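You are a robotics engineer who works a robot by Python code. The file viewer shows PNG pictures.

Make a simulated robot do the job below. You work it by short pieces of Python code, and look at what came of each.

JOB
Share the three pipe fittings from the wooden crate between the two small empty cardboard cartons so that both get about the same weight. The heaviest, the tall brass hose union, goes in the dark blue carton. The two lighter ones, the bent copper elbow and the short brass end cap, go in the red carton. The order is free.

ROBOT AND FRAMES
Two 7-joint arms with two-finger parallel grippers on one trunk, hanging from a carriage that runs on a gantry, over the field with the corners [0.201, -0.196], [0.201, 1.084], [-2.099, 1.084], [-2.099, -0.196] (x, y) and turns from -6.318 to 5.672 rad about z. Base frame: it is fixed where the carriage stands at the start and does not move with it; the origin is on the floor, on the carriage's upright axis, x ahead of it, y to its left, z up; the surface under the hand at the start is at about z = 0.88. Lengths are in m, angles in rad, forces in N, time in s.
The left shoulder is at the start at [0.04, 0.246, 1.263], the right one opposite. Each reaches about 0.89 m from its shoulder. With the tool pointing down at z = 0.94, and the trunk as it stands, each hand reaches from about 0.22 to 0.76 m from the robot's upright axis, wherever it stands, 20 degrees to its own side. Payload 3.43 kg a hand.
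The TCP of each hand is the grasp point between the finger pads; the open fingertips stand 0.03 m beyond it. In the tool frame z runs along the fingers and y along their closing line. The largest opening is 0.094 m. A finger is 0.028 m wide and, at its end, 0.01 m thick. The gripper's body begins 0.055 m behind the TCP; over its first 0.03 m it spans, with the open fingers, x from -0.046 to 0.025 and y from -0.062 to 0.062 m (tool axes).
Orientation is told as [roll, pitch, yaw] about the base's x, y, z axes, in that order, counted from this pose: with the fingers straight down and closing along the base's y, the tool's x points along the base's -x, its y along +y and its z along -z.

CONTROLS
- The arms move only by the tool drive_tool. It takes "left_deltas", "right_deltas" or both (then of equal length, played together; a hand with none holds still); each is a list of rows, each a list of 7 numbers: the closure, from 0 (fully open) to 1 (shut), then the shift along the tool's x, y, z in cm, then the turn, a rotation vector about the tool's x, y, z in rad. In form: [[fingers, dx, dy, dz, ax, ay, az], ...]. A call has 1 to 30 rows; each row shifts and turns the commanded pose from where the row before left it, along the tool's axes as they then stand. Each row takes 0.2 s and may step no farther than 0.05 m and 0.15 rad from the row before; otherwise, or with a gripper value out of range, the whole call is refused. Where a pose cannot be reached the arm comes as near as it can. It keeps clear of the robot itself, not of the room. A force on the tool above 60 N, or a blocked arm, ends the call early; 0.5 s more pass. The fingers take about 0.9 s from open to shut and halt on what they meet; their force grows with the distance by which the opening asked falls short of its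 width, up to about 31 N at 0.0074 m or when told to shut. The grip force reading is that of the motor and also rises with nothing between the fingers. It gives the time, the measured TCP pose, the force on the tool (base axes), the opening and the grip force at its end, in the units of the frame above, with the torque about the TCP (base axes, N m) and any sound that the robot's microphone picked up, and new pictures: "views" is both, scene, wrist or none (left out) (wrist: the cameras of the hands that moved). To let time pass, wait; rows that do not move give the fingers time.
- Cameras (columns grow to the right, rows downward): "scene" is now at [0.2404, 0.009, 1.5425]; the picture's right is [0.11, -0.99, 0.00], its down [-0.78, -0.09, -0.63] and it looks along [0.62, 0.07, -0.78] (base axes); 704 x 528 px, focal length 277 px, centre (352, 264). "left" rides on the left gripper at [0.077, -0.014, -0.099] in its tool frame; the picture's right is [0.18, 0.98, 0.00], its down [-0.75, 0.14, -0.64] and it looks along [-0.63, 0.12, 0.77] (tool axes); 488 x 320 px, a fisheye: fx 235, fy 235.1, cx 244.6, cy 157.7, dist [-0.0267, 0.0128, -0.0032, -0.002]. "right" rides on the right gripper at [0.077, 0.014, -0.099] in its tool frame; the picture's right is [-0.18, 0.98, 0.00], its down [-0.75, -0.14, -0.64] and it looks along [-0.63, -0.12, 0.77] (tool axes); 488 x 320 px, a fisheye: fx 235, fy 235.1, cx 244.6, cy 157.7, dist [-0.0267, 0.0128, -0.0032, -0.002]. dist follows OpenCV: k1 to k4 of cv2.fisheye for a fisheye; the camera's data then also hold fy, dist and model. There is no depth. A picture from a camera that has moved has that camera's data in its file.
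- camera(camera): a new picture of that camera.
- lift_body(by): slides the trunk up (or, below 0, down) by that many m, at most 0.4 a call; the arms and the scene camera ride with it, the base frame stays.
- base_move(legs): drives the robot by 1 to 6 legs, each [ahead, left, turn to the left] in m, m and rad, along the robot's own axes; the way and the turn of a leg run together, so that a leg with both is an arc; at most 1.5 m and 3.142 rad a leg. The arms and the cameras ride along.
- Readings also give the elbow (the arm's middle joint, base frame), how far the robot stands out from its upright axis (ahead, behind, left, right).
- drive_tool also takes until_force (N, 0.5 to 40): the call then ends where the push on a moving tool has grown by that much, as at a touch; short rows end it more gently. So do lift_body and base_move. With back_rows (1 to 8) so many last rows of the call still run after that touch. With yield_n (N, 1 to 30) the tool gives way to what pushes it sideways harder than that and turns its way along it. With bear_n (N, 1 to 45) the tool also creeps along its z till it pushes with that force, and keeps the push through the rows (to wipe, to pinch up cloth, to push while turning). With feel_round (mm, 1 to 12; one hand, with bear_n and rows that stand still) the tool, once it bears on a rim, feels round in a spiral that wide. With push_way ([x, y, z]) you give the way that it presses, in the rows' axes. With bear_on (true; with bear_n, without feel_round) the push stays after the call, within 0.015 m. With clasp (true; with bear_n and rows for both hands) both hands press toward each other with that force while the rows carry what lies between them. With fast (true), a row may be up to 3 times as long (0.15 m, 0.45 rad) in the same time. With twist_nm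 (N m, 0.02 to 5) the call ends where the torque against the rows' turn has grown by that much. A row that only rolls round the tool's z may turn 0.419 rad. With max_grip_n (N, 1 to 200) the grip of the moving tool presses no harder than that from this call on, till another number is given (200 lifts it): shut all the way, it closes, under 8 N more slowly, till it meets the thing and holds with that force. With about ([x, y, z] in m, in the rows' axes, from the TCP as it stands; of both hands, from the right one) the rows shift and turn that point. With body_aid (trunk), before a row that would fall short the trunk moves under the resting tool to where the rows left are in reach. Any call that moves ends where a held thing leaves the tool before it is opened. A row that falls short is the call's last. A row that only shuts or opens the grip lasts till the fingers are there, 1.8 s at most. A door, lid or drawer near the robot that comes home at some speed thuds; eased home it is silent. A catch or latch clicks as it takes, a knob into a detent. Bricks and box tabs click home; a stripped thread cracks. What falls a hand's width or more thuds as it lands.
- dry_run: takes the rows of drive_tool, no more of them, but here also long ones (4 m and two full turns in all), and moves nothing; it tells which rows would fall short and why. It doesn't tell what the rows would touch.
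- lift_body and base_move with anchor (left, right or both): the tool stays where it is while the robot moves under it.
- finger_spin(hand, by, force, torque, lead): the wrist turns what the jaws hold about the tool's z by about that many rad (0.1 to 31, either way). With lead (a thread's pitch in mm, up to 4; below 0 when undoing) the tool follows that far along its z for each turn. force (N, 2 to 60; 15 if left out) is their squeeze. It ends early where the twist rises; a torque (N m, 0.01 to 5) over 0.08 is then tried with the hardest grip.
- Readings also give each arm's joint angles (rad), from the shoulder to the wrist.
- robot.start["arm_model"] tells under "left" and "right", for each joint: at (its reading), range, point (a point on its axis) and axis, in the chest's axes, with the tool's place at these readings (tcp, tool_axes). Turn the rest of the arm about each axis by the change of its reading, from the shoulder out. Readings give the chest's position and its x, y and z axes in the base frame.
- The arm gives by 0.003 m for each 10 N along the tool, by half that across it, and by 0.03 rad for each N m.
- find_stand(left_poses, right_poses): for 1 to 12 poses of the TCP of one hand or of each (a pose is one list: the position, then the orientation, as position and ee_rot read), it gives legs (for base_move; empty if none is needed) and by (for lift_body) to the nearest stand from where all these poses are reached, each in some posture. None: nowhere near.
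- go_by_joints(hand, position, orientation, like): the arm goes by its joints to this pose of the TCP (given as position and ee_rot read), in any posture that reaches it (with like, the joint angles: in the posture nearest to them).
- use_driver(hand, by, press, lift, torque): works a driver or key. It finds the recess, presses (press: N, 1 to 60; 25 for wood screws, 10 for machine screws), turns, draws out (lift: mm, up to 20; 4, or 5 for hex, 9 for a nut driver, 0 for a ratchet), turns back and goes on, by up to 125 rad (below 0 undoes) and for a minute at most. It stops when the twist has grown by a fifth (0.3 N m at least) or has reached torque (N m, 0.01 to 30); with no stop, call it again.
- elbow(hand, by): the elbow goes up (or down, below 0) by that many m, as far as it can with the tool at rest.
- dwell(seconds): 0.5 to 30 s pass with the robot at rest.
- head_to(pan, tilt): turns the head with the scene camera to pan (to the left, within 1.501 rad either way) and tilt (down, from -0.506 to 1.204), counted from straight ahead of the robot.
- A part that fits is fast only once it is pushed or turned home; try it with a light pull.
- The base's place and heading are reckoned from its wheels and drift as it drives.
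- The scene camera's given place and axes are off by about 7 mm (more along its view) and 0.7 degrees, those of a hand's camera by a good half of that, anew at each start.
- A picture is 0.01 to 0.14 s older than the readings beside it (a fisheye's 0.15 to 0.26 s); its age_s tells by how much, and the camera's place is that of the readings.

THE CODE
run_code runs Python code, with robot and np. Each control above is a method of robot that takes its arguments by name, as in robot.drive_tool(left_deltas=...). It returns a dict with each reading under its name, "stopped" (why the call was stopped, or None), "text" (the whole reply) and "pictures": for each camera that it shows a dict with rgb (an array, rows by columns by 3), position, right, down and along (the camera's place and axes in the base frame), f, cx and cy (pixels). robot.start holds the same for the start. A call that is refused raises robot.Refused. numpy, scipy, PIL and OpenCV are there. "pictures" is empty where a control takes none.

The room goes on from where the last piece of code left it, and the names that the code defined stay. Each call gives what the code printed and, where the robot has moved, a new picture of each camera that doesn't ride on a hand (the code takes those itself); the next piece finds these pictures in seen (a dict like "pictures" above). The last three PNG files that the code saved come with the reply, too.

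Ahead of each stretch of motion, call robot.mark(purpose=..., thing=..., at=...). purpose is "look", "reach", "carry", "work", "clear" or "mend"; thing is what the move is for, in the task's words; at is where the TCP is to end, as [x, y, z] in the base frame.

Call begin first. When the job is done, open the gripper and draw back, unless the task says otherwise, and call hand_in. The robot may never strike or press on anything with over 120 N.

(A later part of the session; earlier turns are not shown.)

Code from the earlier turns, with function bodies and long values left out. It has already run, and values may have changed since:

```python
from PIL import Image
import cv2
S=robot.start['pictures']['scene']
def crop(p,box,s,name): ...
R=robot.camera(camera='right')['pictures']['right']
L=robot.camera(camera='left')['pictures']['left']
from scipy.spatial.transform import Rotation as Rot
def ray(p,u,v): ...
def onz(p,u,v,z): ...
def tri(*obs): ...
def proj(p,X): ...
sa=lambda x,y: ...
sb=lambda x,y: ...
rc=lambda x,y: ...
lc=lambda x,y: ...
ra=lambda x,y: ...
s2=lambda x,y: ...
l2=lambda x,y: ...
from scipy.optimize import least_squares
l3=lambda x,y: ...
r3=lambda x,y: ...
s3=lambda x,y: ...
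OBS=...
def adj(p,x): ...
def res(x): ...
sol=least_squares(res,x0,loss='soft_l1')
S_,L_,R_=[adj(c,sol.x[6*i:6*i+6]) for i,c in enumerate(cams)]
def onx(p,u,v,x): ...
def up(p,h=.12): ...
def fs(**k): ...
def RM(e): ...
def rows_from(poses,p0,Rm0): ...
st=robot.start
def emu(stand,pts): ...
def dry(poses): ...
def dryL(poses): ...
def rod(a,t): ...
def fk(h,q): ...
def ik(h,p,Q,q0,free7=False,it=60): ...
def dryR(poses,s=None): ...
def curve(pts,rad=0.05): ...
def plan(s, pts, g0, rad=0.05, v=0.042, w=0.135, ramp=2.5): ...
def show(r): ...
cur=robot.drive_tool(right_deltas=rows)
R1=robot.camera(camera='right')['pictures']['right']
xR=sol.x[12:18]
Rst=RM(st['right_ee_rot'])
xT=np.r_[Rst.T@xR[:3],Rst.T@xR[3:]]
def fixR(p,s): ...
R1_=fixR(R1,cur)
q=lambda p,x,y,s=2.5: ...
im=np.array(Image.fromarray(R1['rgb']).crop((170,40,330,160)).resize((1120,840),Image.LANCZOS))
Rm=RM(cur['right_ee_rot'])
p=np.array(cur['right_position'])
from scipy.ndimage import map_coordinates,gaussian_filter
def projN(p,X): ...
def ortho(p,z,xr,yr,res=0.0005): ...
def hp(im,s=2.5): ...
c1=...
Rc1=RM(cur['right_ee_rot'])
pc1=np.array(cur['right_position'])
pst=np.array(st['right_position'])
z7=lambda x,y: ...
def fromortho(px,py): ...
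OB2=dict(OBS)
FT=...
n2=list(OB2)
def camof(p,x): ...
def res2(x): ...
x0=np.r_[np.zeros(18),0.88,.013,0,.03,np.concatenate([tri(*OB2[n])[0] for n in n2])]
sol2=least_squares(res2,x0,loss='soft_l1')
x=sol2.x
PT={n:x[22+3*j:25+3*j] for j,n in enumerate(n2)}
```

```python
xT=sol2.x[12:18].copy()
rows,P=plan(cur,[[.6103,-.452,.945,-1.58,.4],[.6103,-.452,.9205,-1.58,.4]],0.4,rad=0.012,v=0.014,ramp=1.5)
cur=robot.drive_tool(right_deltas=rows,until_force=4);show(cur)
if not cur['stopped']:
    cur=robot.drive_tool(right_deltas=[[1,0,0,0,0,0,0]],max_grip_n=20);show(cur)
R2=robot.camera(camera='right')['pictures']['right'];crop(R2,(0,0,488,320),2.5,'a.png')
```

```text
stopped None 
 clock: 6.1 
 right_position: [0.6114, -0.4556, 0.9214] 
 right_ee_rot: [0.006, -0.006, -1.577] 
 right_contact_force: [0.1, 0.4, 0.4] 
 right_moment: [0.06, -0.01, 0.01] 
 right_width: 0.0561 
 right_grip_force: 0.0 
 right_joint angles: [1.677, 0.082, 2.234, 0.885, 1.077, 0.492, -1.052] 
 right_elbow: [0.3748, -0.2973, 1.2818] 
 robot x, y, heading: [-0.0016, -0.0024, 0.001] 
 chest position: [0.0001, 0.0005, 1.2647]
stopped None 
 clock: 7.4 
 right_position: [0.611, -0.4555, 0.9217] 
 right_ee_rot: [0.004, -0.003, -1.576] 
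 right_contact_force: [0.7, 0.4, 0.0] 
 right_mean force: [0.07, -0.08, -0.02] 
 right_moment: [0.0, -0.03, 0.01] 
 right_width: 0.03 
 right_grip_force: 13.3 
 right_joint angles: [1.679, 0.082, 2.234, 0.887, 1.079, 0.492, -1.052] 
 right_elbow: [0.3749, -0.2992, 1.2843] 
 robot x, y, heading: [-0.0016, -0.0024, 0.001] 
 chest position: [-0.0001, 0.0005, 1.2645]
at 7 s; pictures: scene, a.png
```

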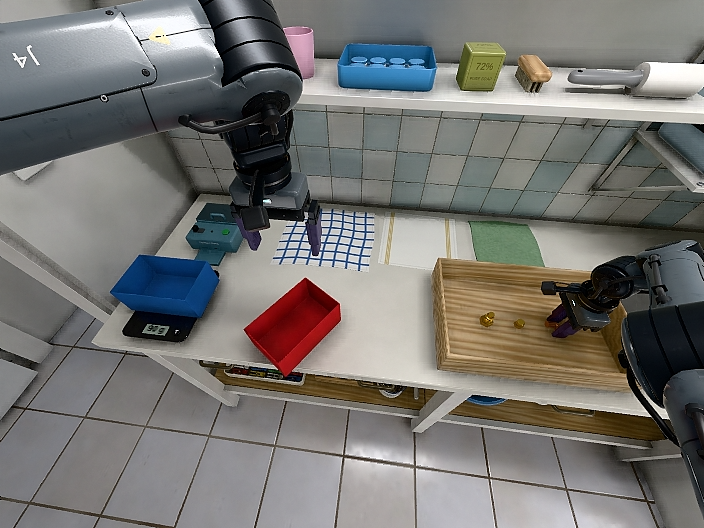

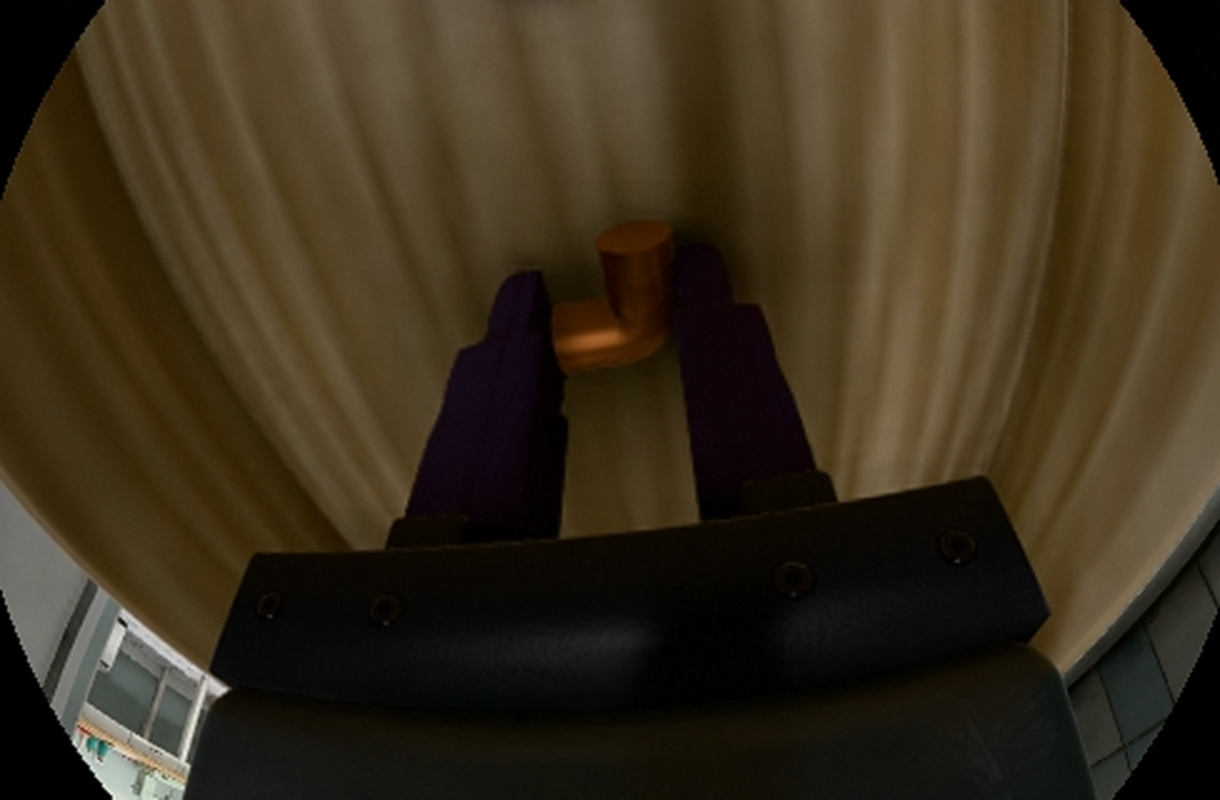

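```python
print(cur['text'])
RC=np.array([.5275,.188]);yr=-2.17;Rr=RM([0,0,yr]);tx=Rr[:2,0];ty=Rr[:2,1];print(tx,ty)
pe=RC+0.02*tx-0.022*ty
stand=np.array([-0.048,0.207,0.79]);b0=np.array(cur['robot x, y, heading']);th=stand[2]-b0[2]
rel=Rot.from_euler('z',-th).as_matrix()[:2,:2]@(pe-stand[:2])+b0[:2]
V=np.array([[np.sin(th),-(1-np.cos(th))],[1-np.cos(th),np.sin(th)]])/th;leg=np.linalg.solve(V,stand[:2]-b0[:2]);print(pe,rel,leg)
p=cur['right_position']
rows,P=plan(cur,[[p[0],p[1],.945,-1.58,1],[p[0],p[1],1.04,-1.95,1],[rel[0],rel[1],1.04,yr-th,1]],1,rad=[.01,.05])
t=robot.dry_run(right_deltas=rows)['text'];print(len(rows),t)
if t.startswith('every'):
    robot.mark(purpose='carry',thing='bent copper elbow to the red carton',at=[pe[0],pe[1],.916])
    cur=robot.drive_tool(right_deltas=rows);show(cur)
    if not cur['stopped'] and cur['right_width']>.02:
        cur=robot.base_move(legs=[[float(leg[0]),float(leg[1]),float(th)]]);show(cur)
R3=robot.camera(camera='right')['pictures']['right'];crop(R3,(0,0,488,320),2.5,'a.png')
```

```text
clock: 7.4
left_position: [0.5438, 0.162, 1.217]
left_ee_rot: [-0.001, -0.001, 0.001]
left_contact_force: [-0.3, 0.2, -0.3]
left_mean force: [0.16, 0.26, 0.27]
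left_moment: [0.04, -0.02, 0.01]
left_width: 0.0941
left_grip_force: 0.0
left_joint angles: [2.29, 0.328, -2.1, 1.396, -1.457, 0.705, 2.496]
left_elbow: [0.3, 0.3302, 1.4709]
right_position: [0.611, -0.4555, 0.9217]
right_ee_rot: [0.004, -0.003, -1.576]
right_contact_force: [0.7, 0.4, 0.0]
right_mean force: [0.07, -0.08, -0.02]
right_moment: [0.0, -0.03, 0.01]
right_width: 0.03
right_grip_force: 13.3
right_joint angles: [1.679, 0.082, 2.234, 0.887, 1.079, 0.492, -1.052]
right_elbow: [0.3749, -0.2992, 1.2843]
right joints allow a turn about the tool's z of: [4.363, -2.269]
trunk travel left (down, up): [-0.736, 0.045]
robot x, y, heading: [-0.0016, -0.0024, 0.001]
stands out: [0.663, 0.094, 0.412, 0.531]
chest position: [-0.0001, 0.0005, 1.2645]
chest axes: [[1.0, 0.0, 0.0], [0.0, 1.0, 0.0], [0.0, 0.0, 1.0]]
head pan, tilt: [0.11, 0.894]
[0.56398506 0.82578499] [ 0.82578499 -0.56398506]
[0.52061243 0.21692337] [ 0.40606102 -0.39892372] [0.03864073 0.2167274 ]
14 every row is in reach
stopped None 
 clock: 10.6 
 right_position: [0.4063, -0.3983, 1.039] 
 right_ee_rot: [0.001, 0.002, -2.957] 
 right_contact_force: [-0.5, -0.3, -0.1] 
 right_moment: [0.03, 0.02, -0.02] 
 right_width: 0.03 
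 right_grip_force: 18.1 
 right_joint angles: [2.199, -0.346, 2.178, 2.073, 0.974, 0.346, -0.267] 
 right_elbow: [0.3128, -0.1558, 1.4406] 
 robot x, y, heading: [-0.0016, -0.0024, 0.001] 
 chest position: [0.0019, 0.0004, 1.2652]
stopped None 
 clock: 12.9 
 right_position: [0.5203, 0.2225, 1.0397] 
 right_ee_rot: [0.003, 0.0, -2.159] 
 right_contact_force: [-0.9, 1.0, -0.2] 
 right_moment: [-0.02, 0.0, 0.04] 
 right_width: 0.03 
 right_grip_force: 18.0 
 right_joint angles: [2.199, -0.347, 2.178, 2.073, 0.974, 0.347, -0.265] 
 right_elbow: [0.2829, 0.3258, 1.4409] 
 robot x, y, heading: [-0.0485, 0.2093, 0.799] 
 chest position: [-0.0478, 0.2097, 1.264]
at 13 s; pictures: scene, a.png
```

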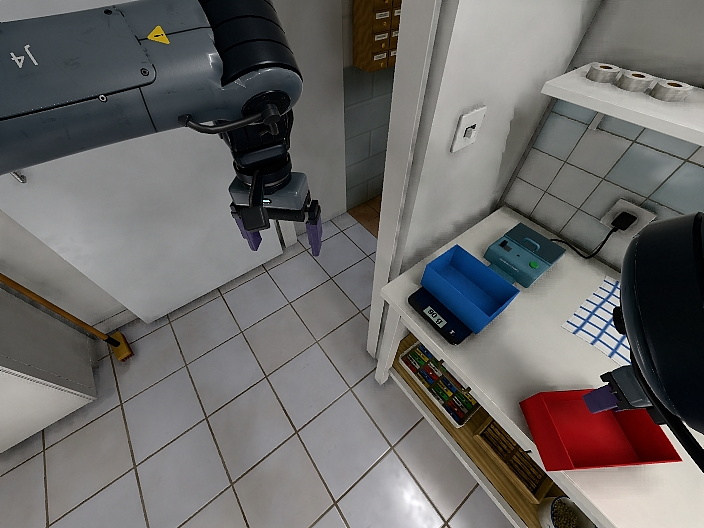

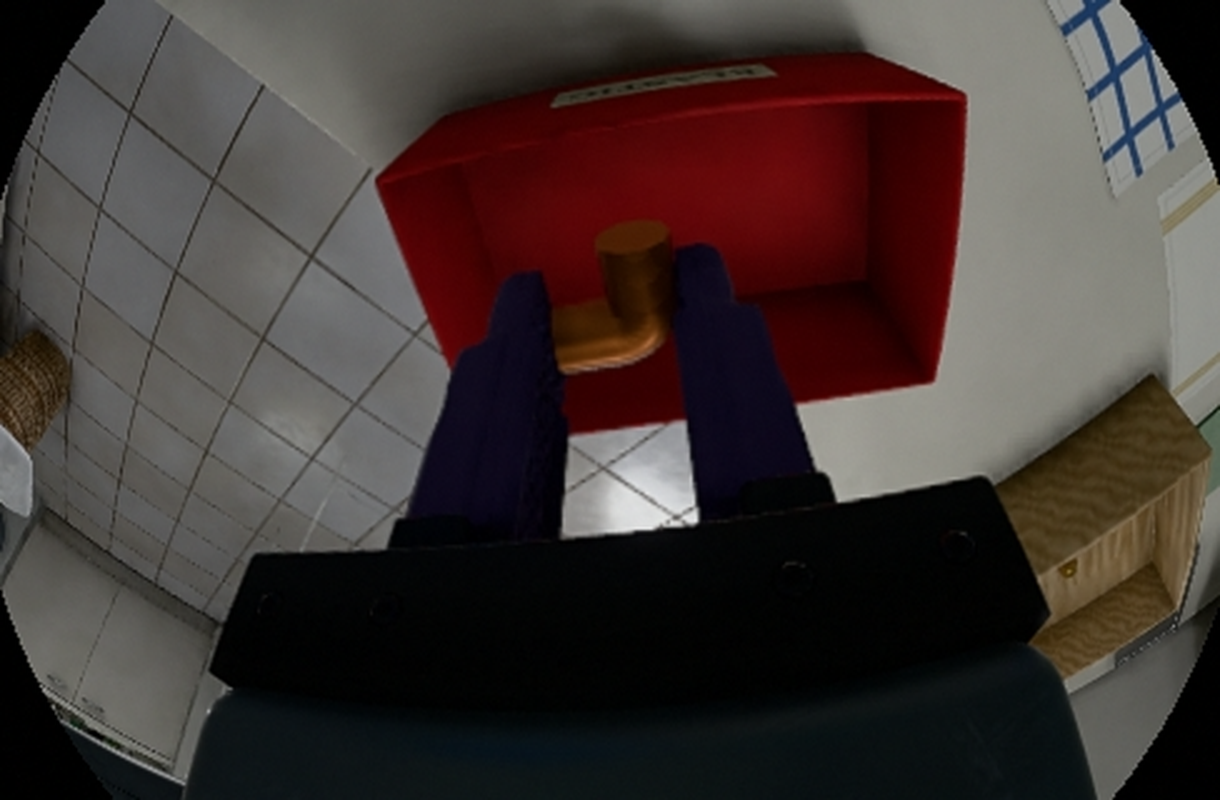

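```python
R3_=fixR(R3,cur);cur3=cur;S3=seen['scene']
for z in(.961,.965,.969):
    c=[onz(*q(R3_,*c),z) for c in[(376,180),(967,95),(934,381)]];print(z,np.round(c,4).tolist(),np.linalg.norm(c[1]-c[0]),np.linalg.norm(c[2]-c[1]),(c[0]+c[2])/2,np.arctan2(*(c[1]-c[0])[[1,0]])-np.pi/2)
for c in[(445,114),(866,52),(866,281)]:print(onz(*q(R3_,*c),.881).round(4))
print('crate FL',onz(*q(R3_,1153,374),.88),onz(*q(R3_,1212,447),.969),'cloth',onz(*q(R3_,1116,197),.88))
Rz=Rot.from_euler('z',cur['robot x, y, heading'][2]).as_matrix()
S3_=adj(S3,np.r_[Rz@sol2.x[:3],Rz@sol2.x[3:6]])
crop(S3,(370,200,570,360),6,'a.png');crop(S3,(500,360,704,500),5,'b.png')
```

```text
0.961 [[0.479, 0.2919, 0.961], [0.6389, 0.1858, 0.961], [0.5723, 0.0866, 0.961]] 0.1917962983286251 0.1194842357723412 [0.52569395 0.18921161 0.961     ] -2.156674728535247
0.965 [[0.4812, 0.2916, 0.965], [0.6373, 0.188, 0.965], [0.5723, 0.091, 0.965]] 0.187326934566207 0.11669993535468598 [0.52676416 0.19129532 0.965     ] -2.156674728535247
0.969 [[0.4834, 0.2913, 0.969], [0.6357, 0.1901, 0.969], [0.5723, 0.0955, 0.969]] 0.182857570803789 0.11391563493703077 [0.52783436 0.19337903 0.969     ] -2.1566747285352466
[0.4827 0.2921 0.881 ]
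[0.637  0.1892 0.881 ]
[0.5711 0.0906 0.881 ]
crate FL [ 0.74507235 -0.15737913  0.88      ] [ 0.74287053 -0.14743866  0.969     ] cloth [0.73907489 0.02930873 0.88      ]
at 13 s; pictures: a.png, b.png
```

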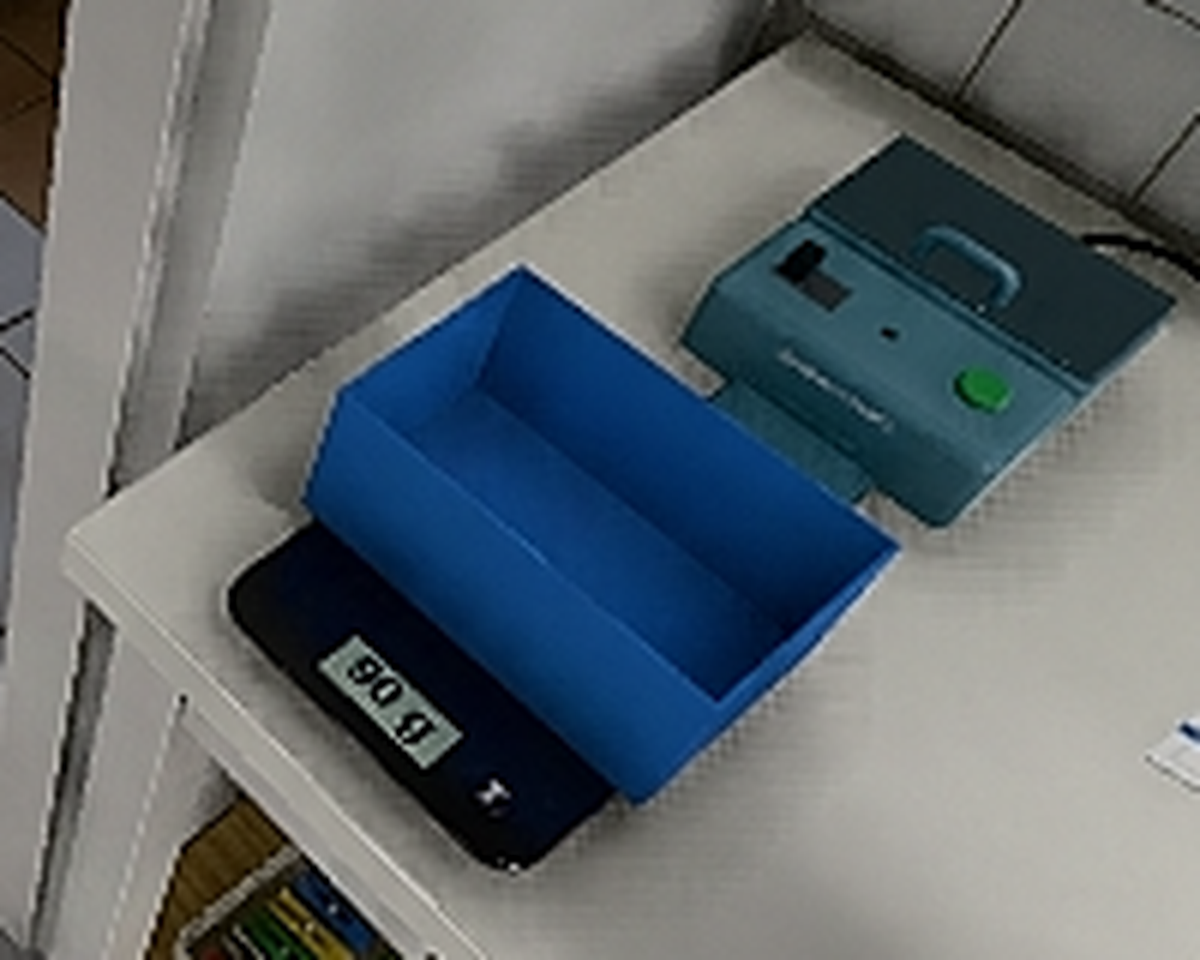

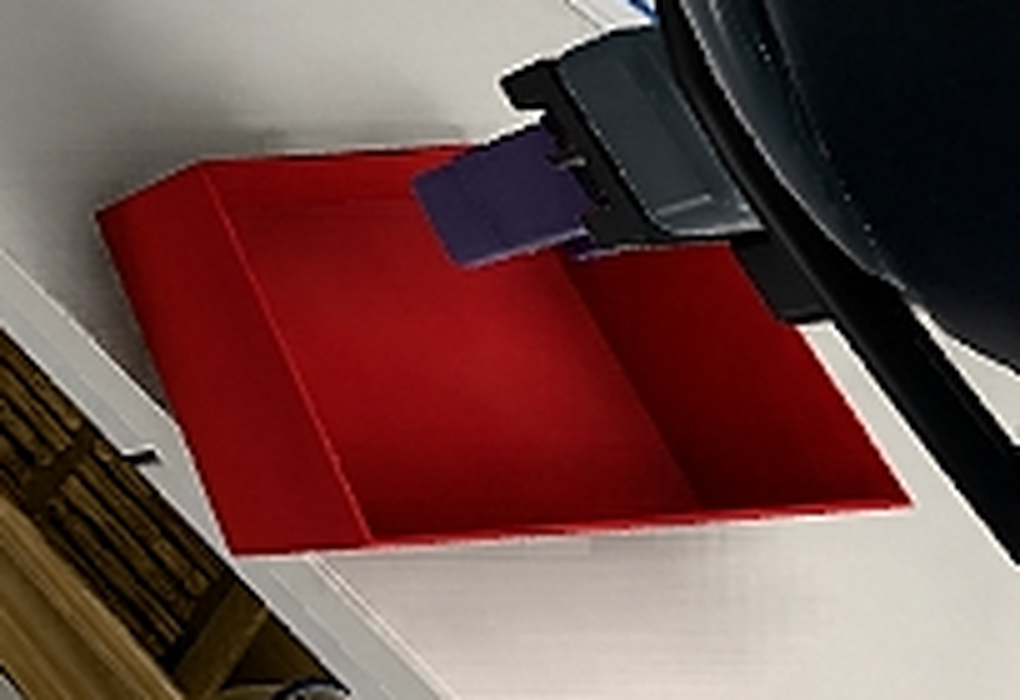

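```python
RC=np.array([.5268,.1913]);yr=-2.157;Rr=RM([0,0,yr]);tx=Rr[:2,0];ty=Rr[:2,1]
pe=RC+0.02*tx-0.021*ty
rows,P=plan(cur,[[pe[0],pe[1],.928,yr,1]],1,v=.035,ramp=2)
print(robot.dry_run(right_deltas=rows)['text'])
cur=robot.drive_tool(right_deltas=rows);show(cur)
dz=(cur['right_position'][2]-.911)*100
cur=robot.drive_tool(right_deltas=[[1,0,0,dz/6,0,0,0]]*6,until_force=2);show(cur)
R4=robot.camera(camera='right')['pictures']['right'];crop(R4,(0,0,488,320),2.5,'a.png')
```

```text
every row is in reach
stopped None 
 clock: 14.6 
 right_position: [0.5223, 0.2187, 0.928] 
 right_ee_rot: [0.001, 0.0, -2.159] 
 right_contact_force: [-0.3, -0.2, -0.6] 
 right_moment: [0.03, 0.0, 0.01] 
 right_width: 0.03 
 right_grip_force: 18.0 
 right_joint angles: [1.967, -0.265, 2.292, 1.995, 0.871, 0.12, -0.244] 
 right_elbow: [0.3289, 0.3363, 1.373] 
 robot x, y, heading: [-0.0485, 0.2093, 0.799] 
 chest position: [-0.0479, 0.2084, 1.2619]
stopped stopped in row 6 (right hand): the force on the tool changed by as much as was asked; the commanded pose now lies on the row's line, as far along as the tool got 
 clock: 16.2 
 right_position: [0.5213, 0.2184, 0.9171] 
 right_ee_rot: [0.003, 0.0, -2.159] 
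 right_contact_force: [-0.3, 0.9, -0.1] 
 right_moment: [0.01, 0.04, -0.04] 
 right_width: 0.03 
 right_grip_force: 18.1 
 right_joint angles: [1.941, -0.258, 2.3, 1.981, 0.862, 0.101, -0.239] 
 right_elbow: [0.3331, 0.3369, 1.3646] 
 robot x, y, heading: [-0.0485, 0.2093, 0.799] 
 chest position: [-0.0478, 0.2085, 1.2619]
at 16 s; pictures: scene, a.png
```

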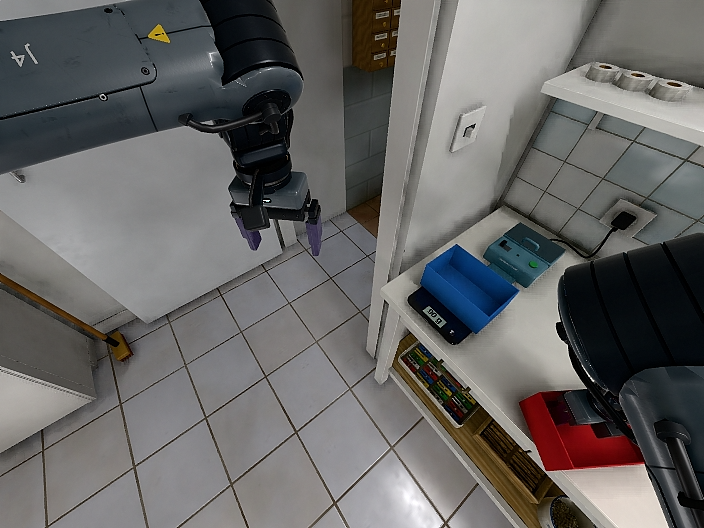

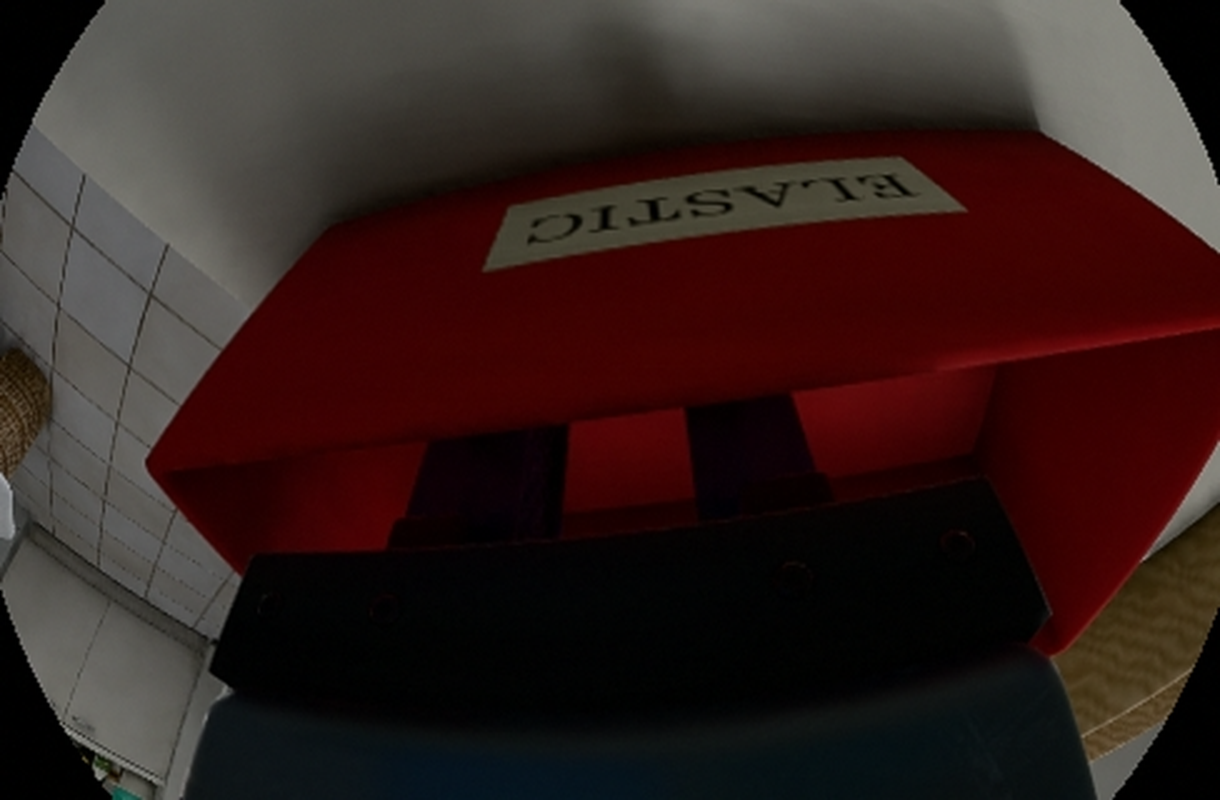

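```python
p=cur['right_position']
rows,P=plan(cur,[[p[0],p[1],1.025,yr,.5]],.5,v=.04,ramp=2)
robot.mark(purpose='clear',thing='bent copper elbow',at=[p[0],p[1],1.025])
cur=robot.drive_tool(right_deltas=[[.5,0,0,0,0,0,0]]+rows);show(cur)
R5=robot.camera(camera='right')['pictures']['right'];crop(R5,(0,0,488,320),2.5,'a.png');cur5=cur
C=[.610,-.364]
rows,P=plan(cur,[[.56,.0,1.05,yr,.5],[C[0],C[1],1.04,yr,.5],[C[0],C[1],.965,yr,.5]],.5,rad=[.1,.05],v=.047)
t=robot.dry_run(right_deltas=rows+[[.5,0,0,4.5,0,0,0]])['text'];print(len(rows),t)
if t.startswith('every') and not cur['stopped']:
    robot.mark(purpose='reach',thing='short brass end cap',at=C+[.92])
    cur=robot.drive_tool(right_deltas=rows);show(cur)
    R6=robot.camera(camera='right')['pictures']['right'];crop(R6,(0,0,488,320),2.5,'b.png');cur6=cur
```

```text
stopped None 
 clock: 18.3 
 right_position: [0.5223, 0.2207, 1.0252] 
 right_ee_rot: [0.003, 0.0, -2.159] 
 right_contact_force: [0.5, -0.9, 0.4] 
 right_moment: [0.01, 0.04, 0.0] 
 right_width: 0.0471 
 right_grip_force: 0.0 
 right_joint angles: [2.169, -0.335, 2.189, 2.07, 0.962, 0.314, -0.269] 
 right_elbow: [0.2866, 0.3276, 1.4337] 
 robot x, y, heading: [-0.0485, 0.2093, 0.799] 
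 chest position: [-0.0478, 0.2085, 1.2622]
17 every row is in reach
stopped None 
 clock: 22.2 
 right_position: [0.6119, -0.3658, 0.9618] 
 right_ee_rot: [-0.008, 0.001, -2.148] 
 right_contact_force: [0.0, 0.0, 0.2] 
 right_moment: [0.0, -0.01, -0.01] 
 right_width: 0.0471 
 right_grip_force: 0.2 
 right_joint angles: [2.386, 1.302, 1.648, 0.808, 1.0, 0.726, -0.942] 
 right_elbow: [0.4264, -0.1359, 1.3065] 
 robot x, y, heading: [-0.0485, 0.2093, 0.799] 
 chest position: [-0.0478, 0.2085, 1.2623]
at 22 s; pictures: scene, a.png, b.png
```

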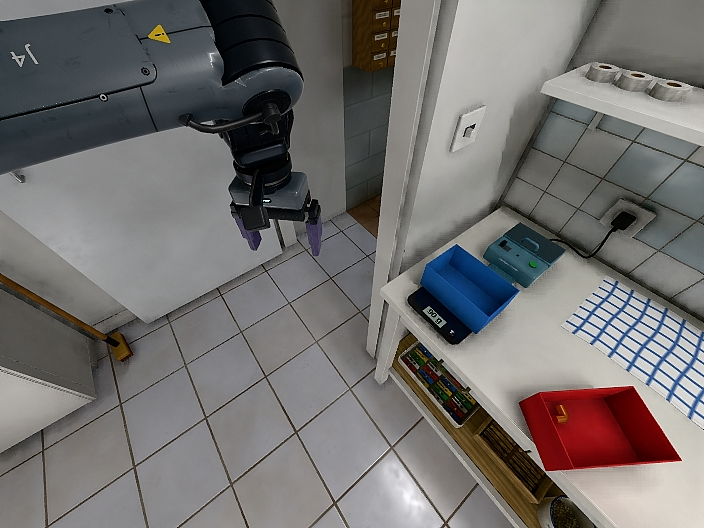

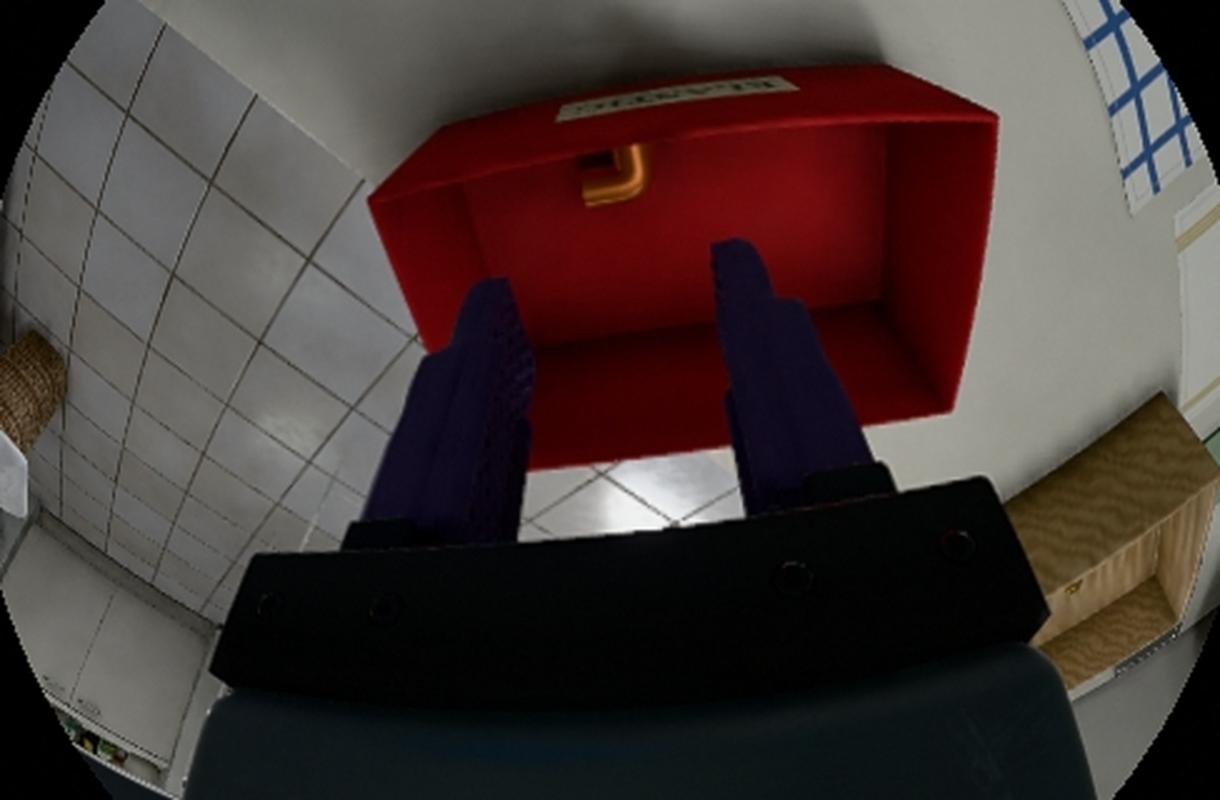

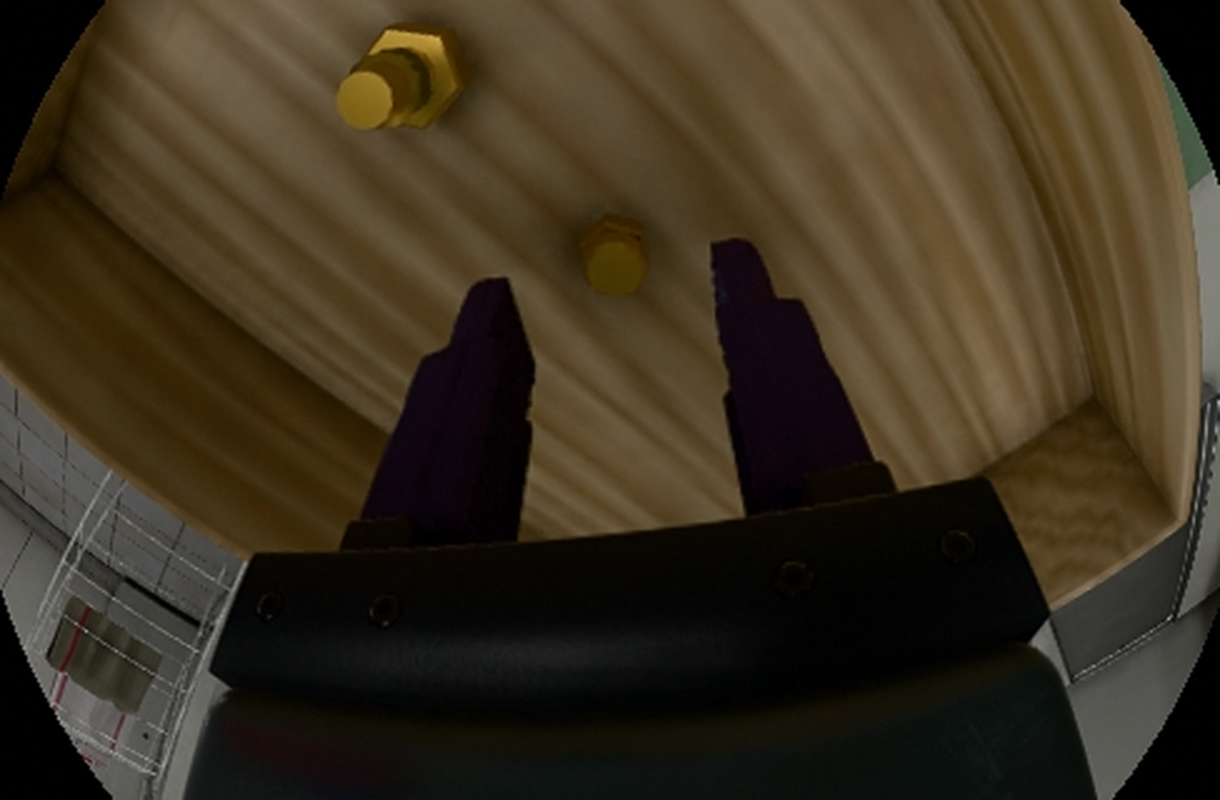

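```python
R6_=fixR(R6,cur6);R0_=fixR(R,st)
print('cap top',tri(q(R6_,615,269),(R0_,)+ra(472,257)[1:]),'union top',tri(q(R6_,364,99),(R0_,)+ra(783,228)[1:]))
for z in(.9,.904,.908):print(onz(*q(R6_,615,269),z))
def br(p,box,s,name,g=1.6):
    im=Image.fromarray(np.clip(p['rgb']*g,0,255).astype('u1')).crop(box);im.resize((im.width*s,im.height*s),Image.BICUBIC).save(name)
br(R6,(220,75,270,125),16,'a.png',2.2);br(R6,(125,0,195,60),14,'b.png',1.3)
```

```text
cap top (array([ 0.6093, -0.3653,  0.904 ]), [0.0001, 0.0001]) union top (array([ 0.6095, -0.2848,  0.9282]), [0.0009, 0.0009])
[ 0.60778068 -0.3667381   0.9       ]
[ 0.60926155 -0.36522889  0.904     ]
[ 0.61074242 -0.36371967  0.908     ]
at 22 s; pictures: a.png, b.png
```

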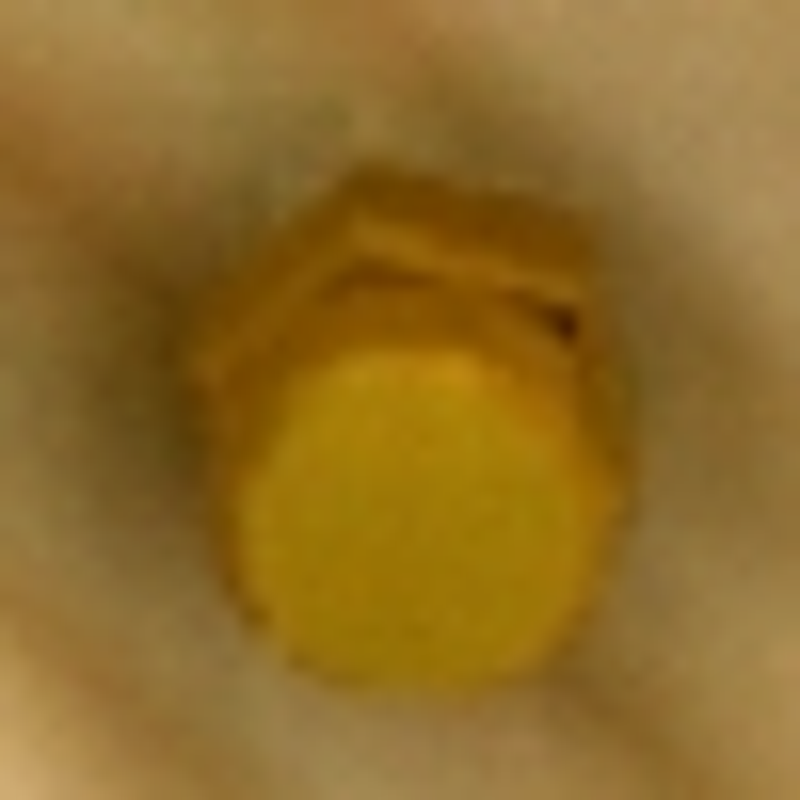

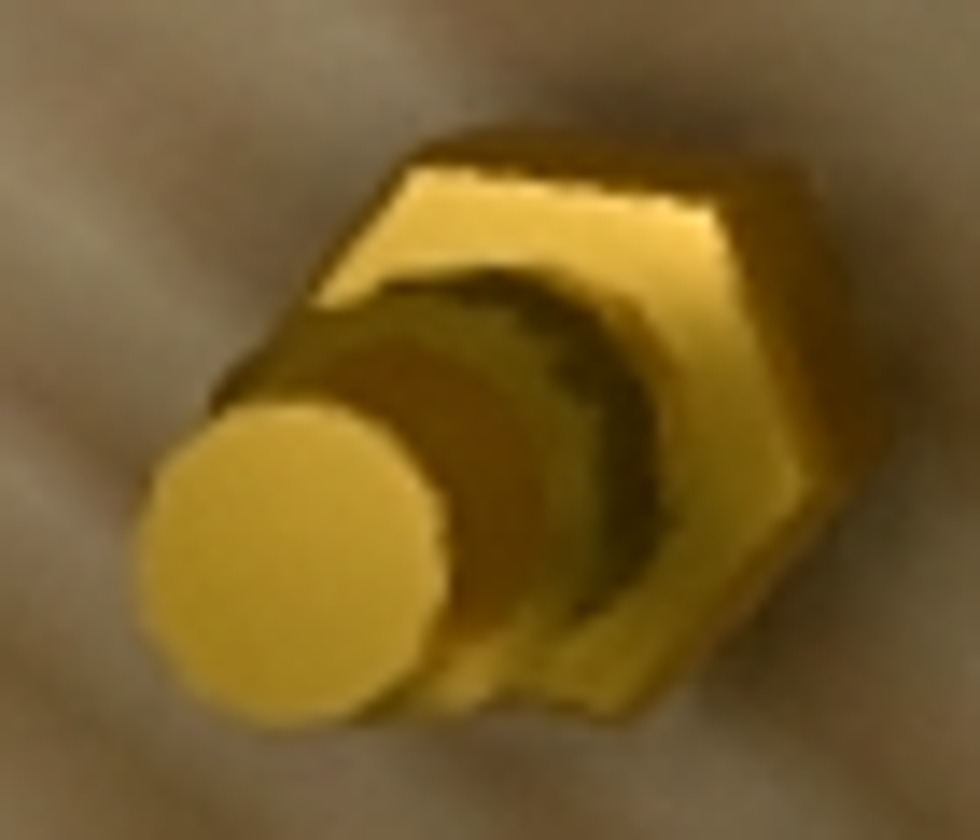

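```python
h6=lambda x,y:(R6_,125+x/14-.5,y/14-.5)
hc=[onz(*h6(*c),.902) for c in[(412,170),(716,206),(806,485),(615,714)]];print(np.round(hc,4),(hc[0]+hc[3])/2,[round(np.arctan2(*(hc[i+1]-hc[i])[[1,0]]),3) for i in range(3)])
rows,P=plan(cur,[[.6102,-.3661,.9203,-2.15,.5]],.5,v=.012,ramp=1.5)
cur=robot.drive_tool(right_deltas=rows,until_force=4);show(cur)
if not cur['stopped'] and cur['right_position'][2]<.9235:
    cur=robot.drive_tool(right_deltas=[[1,0,0,0,0,0,0]]);show(cur)
R7=robot.camera(camera='right')['pictures']['right'];br(R7,(150,40,350,200),5,'a.png',1.8)
```

```text
[[ 0.6172 -0.2716  0.902 ]
 [ 0.6251 -0.2846  0.902 ]
 [ 0.6175 -0.2971  0.902 ]
 [ 0.6025 -0.2974  0.902 ]] [ 0.60985664 -0.2845195   0.902     ] [np.float64(-1.026), np.float64(-2.114), np.float64(-3.123)]
stopped None 
 clock: 24.4 
 right_position: [0.6099, -0.366, 0.9203] 
 right_ee_rot: [0.003, 0.0, -2.149] 
 right_contact_force: [0.0, 0.2, -0.2] 
 right_moment: [0.0, 0.0, 0.01] 
 right_width: 0.0471 
 right_grip_force: 0.1 
 right_joint angles: [2.269, 1.346, 1.826, 0.815, 0.878, 0.71, -1.028] 
 right_elbow: [0.4259, -0.1414, 1.2872] 
 robot x, y, heading: [-0.0485, 0.2093, 0.799] 
 chest position: [-0.0478, 0.2085, 1.2623]
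stopped None 
 clock: 26.6 
 right_position: [0.6099, -0.366, 0.92] 
 right_ee_rot: [0.002, 0.001, -2.15] 
 right_contact_force: [0.4, -0.1, 0.7] 
 right_mean force: [0.11, -0.08, -0.14] 
 right_moment: [-0.01, 0.01, 0.0] 
 right_width: 0.0001 
 right_grip_force: 6.0 
 right_joint angles: [2.267, 1.346, 1.827, 0.815, 0.878, 0.71, -1.028] 
 right_elbow: [0.4259, -0.1414, 1.2872] 
 robot x, y, heading: [-0.0485, 0.2093, 0.799] 
 chest position: [-0.0478, 0.2085, 1.2623]
at 27 s; pictures: scene, a.png
```

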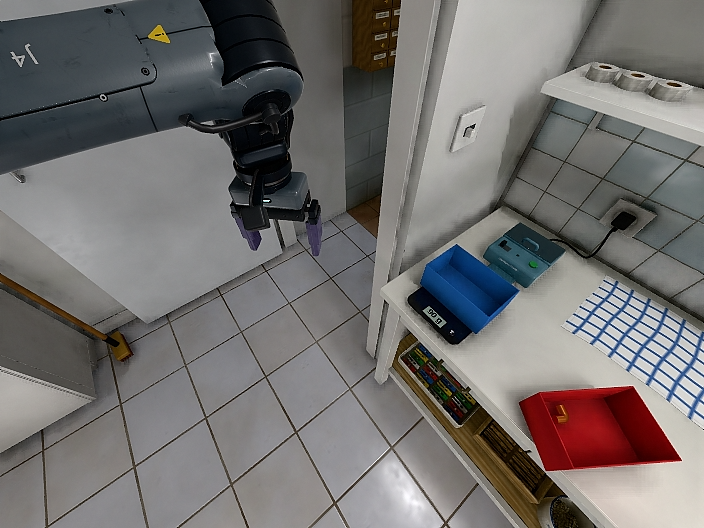

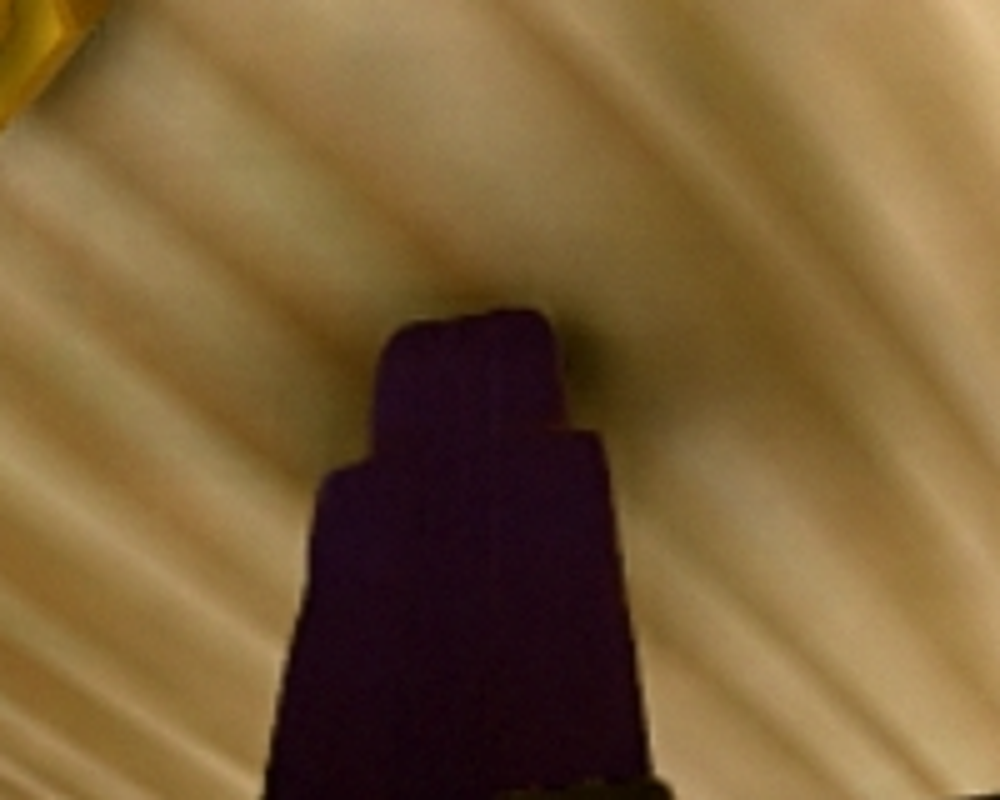

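```python
print(cur['text']);cur7=cur
R7=robot.camera(camera='right')['pictures']['right'];br(R7,(0,0,488,320),3,'a.png',1.8)
L7=robot.camera(camera='left')['pictures']['left'];br(L7,(0,0,488,320),2,'b.png',1.3)
br(R7,(200,90,300,190),9,'c.png',3.5)
```

```text
clock: 26.6
left_position: [0.2152, 0.7107, 1.2157]
left_ee_rot: [0.0, -0.001, 0.8]
left_contact_force: [-0.7, 0.3, 0.2]
left_mean force: [0.06, 0.06, 0.07]
left_moment: [-0.03, -0.02, -0.01]
left_width: 0.0941
left_grip_force: 0.0
left_joint angles: [2.292, 0.326, -2.101, 1.393, -1.459, 0.709, 2.492]
left_elbow: [-0.077, 0.6512, 1.4687]
right_position: [0.6099, -0.366, 0.92]
right_ee_rot: [0.002, 0.001, -2.15]
right_contact_force: [0.4, -0.1, 0.7]
right_mean force: [0.11, -0.08, -0.14]
right_moment: [-0.01, 0.01, 0.0]
right_width: 0.0001
right_grip_force: 6.0
right_joint angles: [2.267, 1.346, 1.827, 0.815, 0.878, 0.71, -1.028]
right_elbow: [0.4259, -0.1414, 1.2872]
right joints allow a turn about the tool's z of: [4.538, -2.443]
trunk travel left (down, up): [-0.736, 0.045]
robot x, y, heading: [-0.0485, 0.2093, 0.799]
stands out: [0.598, 0.094, 0.412, 0.927]
chest position: [-0.0478, 0.2085, 1.2623]
chest axes: [[0.6977, 0.7164, 0.0], [-0.7164, 0.6977, 0.0], [0.0, 0.0, 1.0]]
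head pan, tilt: [0.11, 0.894]
at 27 s; pictures: a.png, b.png, c.png
```

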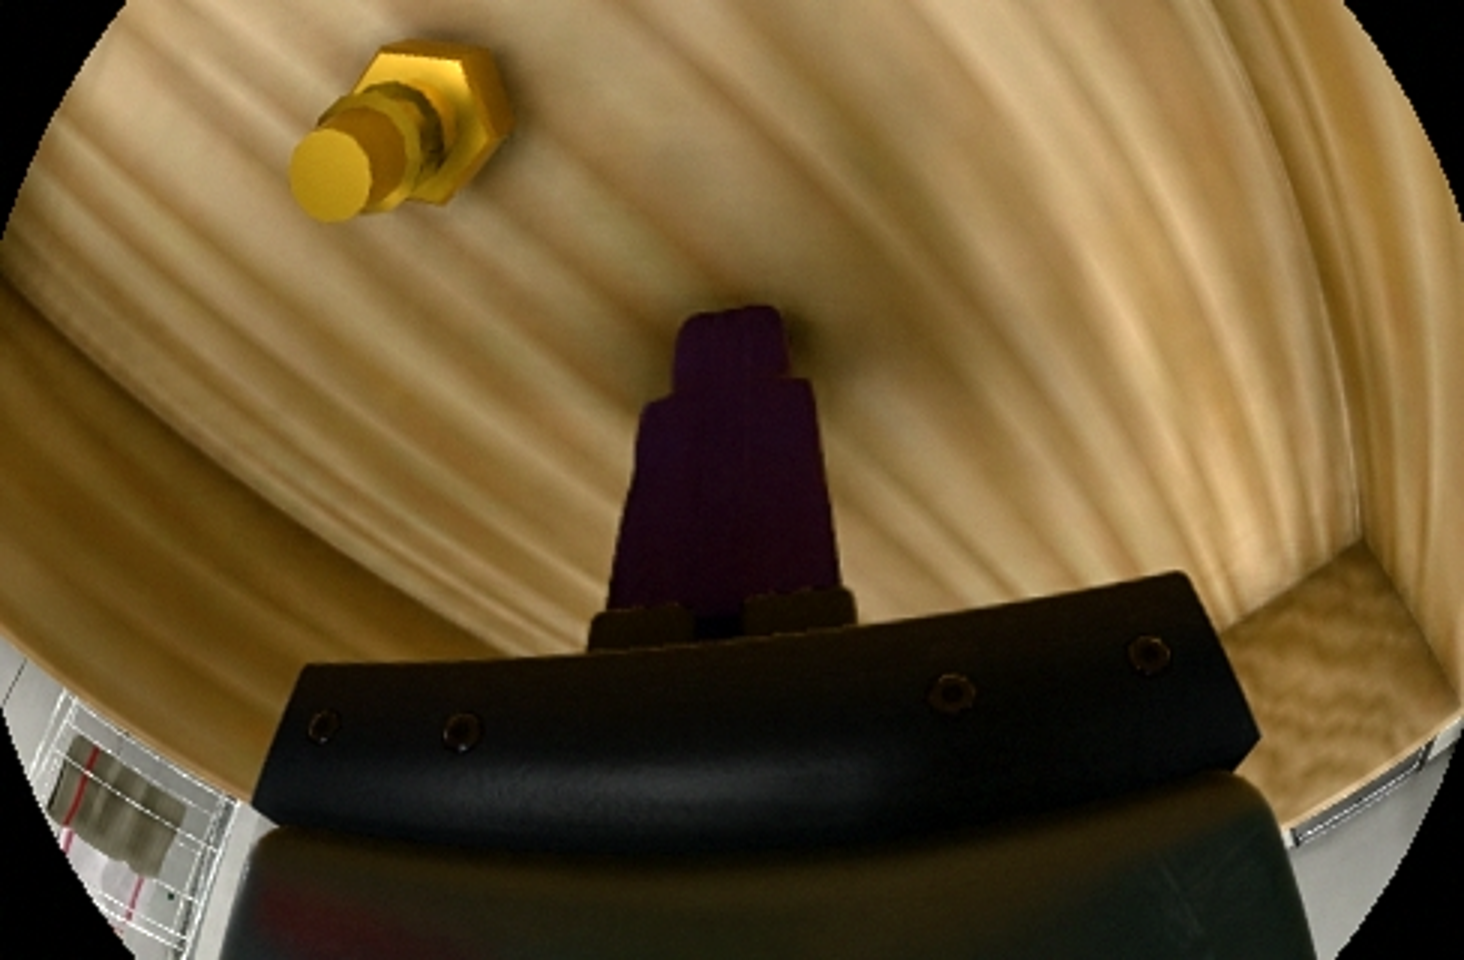

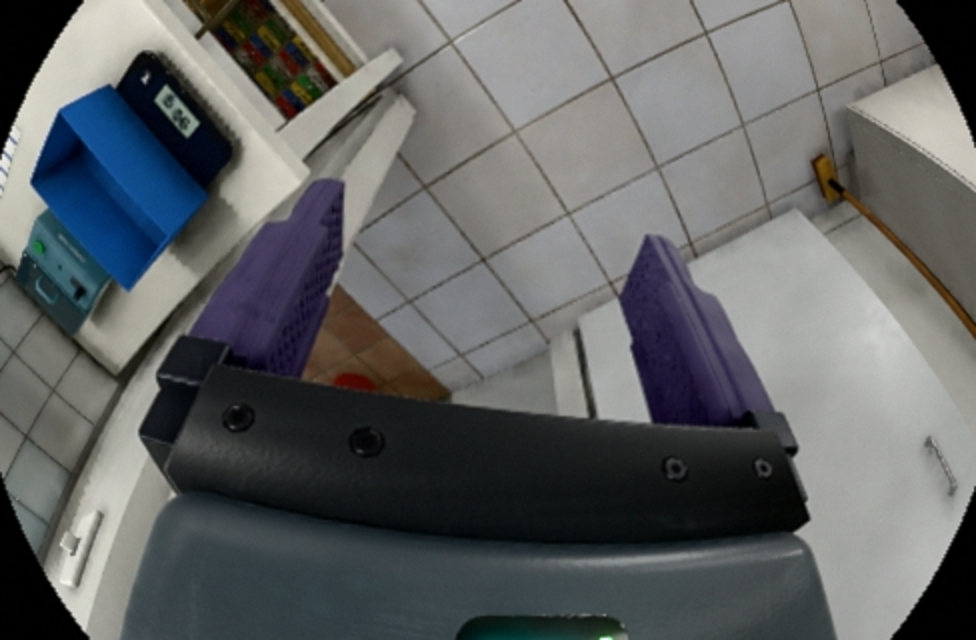

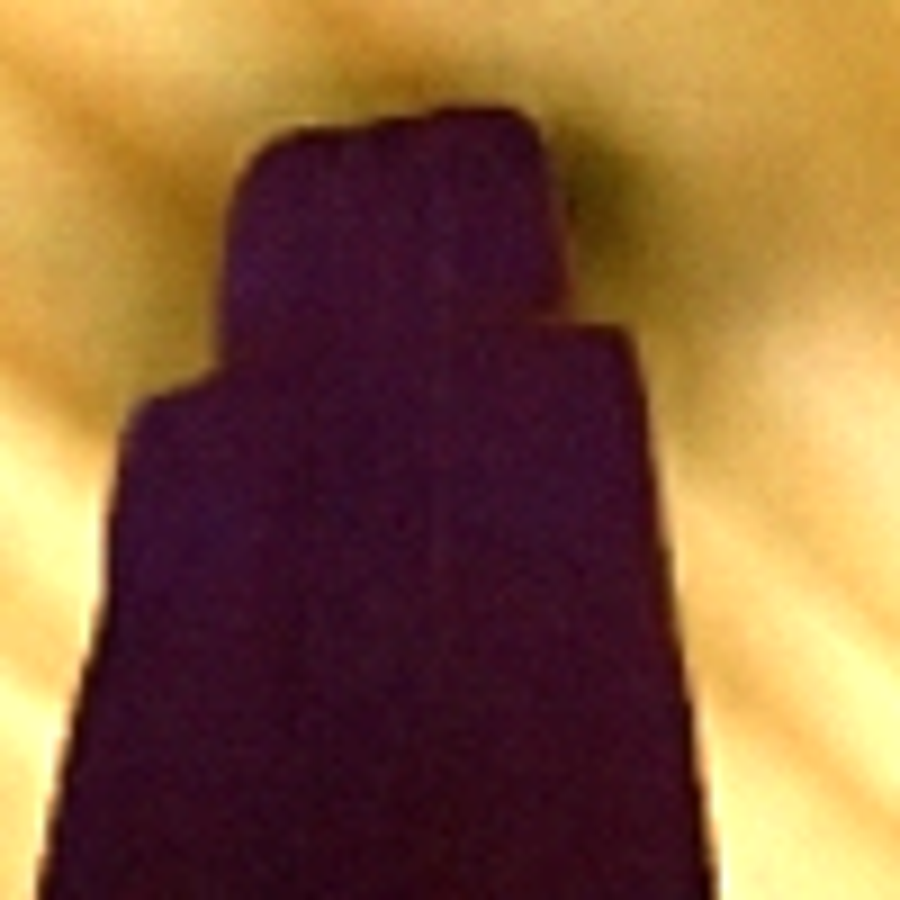

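```python
p=cur['right_position']
rows,P=plan(cur,[[p[0],p[1],.935,-2.15,.8],[p[0],p[1],.975,-2.15,.5]],1,v=.022,ramp=1.5,rad=.004)
robot.mark(purpose='mend',thing='short brass end cap',at=[p[0],p[1],.975])
cur=robot.drive_tool(right_deltas=rows);show(cur);cur8=cur
R8=robot.camera(camera='right')['pictures']['right'];br(R8,(0,0,488,320),3,'a.png',1.8)
```

```text
stopped None 
 clock: 27.9 
 right_position: [0.6105, -0.3649, 0.9757] 
 right_ee_rot: [0.004, -0.002, -2.154] 
 right_contact_force: [-0.5, 0.1, 0.4] 
 right_moment: [0.0, 0.0, -0.01] 
 right_width: 0.0465 
 right_grip_force: 0.1 
 right_joint angles: [2.389, 1.265, 1.595, 0.843, 1.042, 0.689, -0.92] 
 right_elbow: [0.4331, -0.1288, 1.3157] 
 robot x, y, heading: [-0.0485, 0.2093, 0.799] 
 chest position: [-0.0478, 0.2085, 1.2622]
at 28 s; pictures: scene, a.png
```

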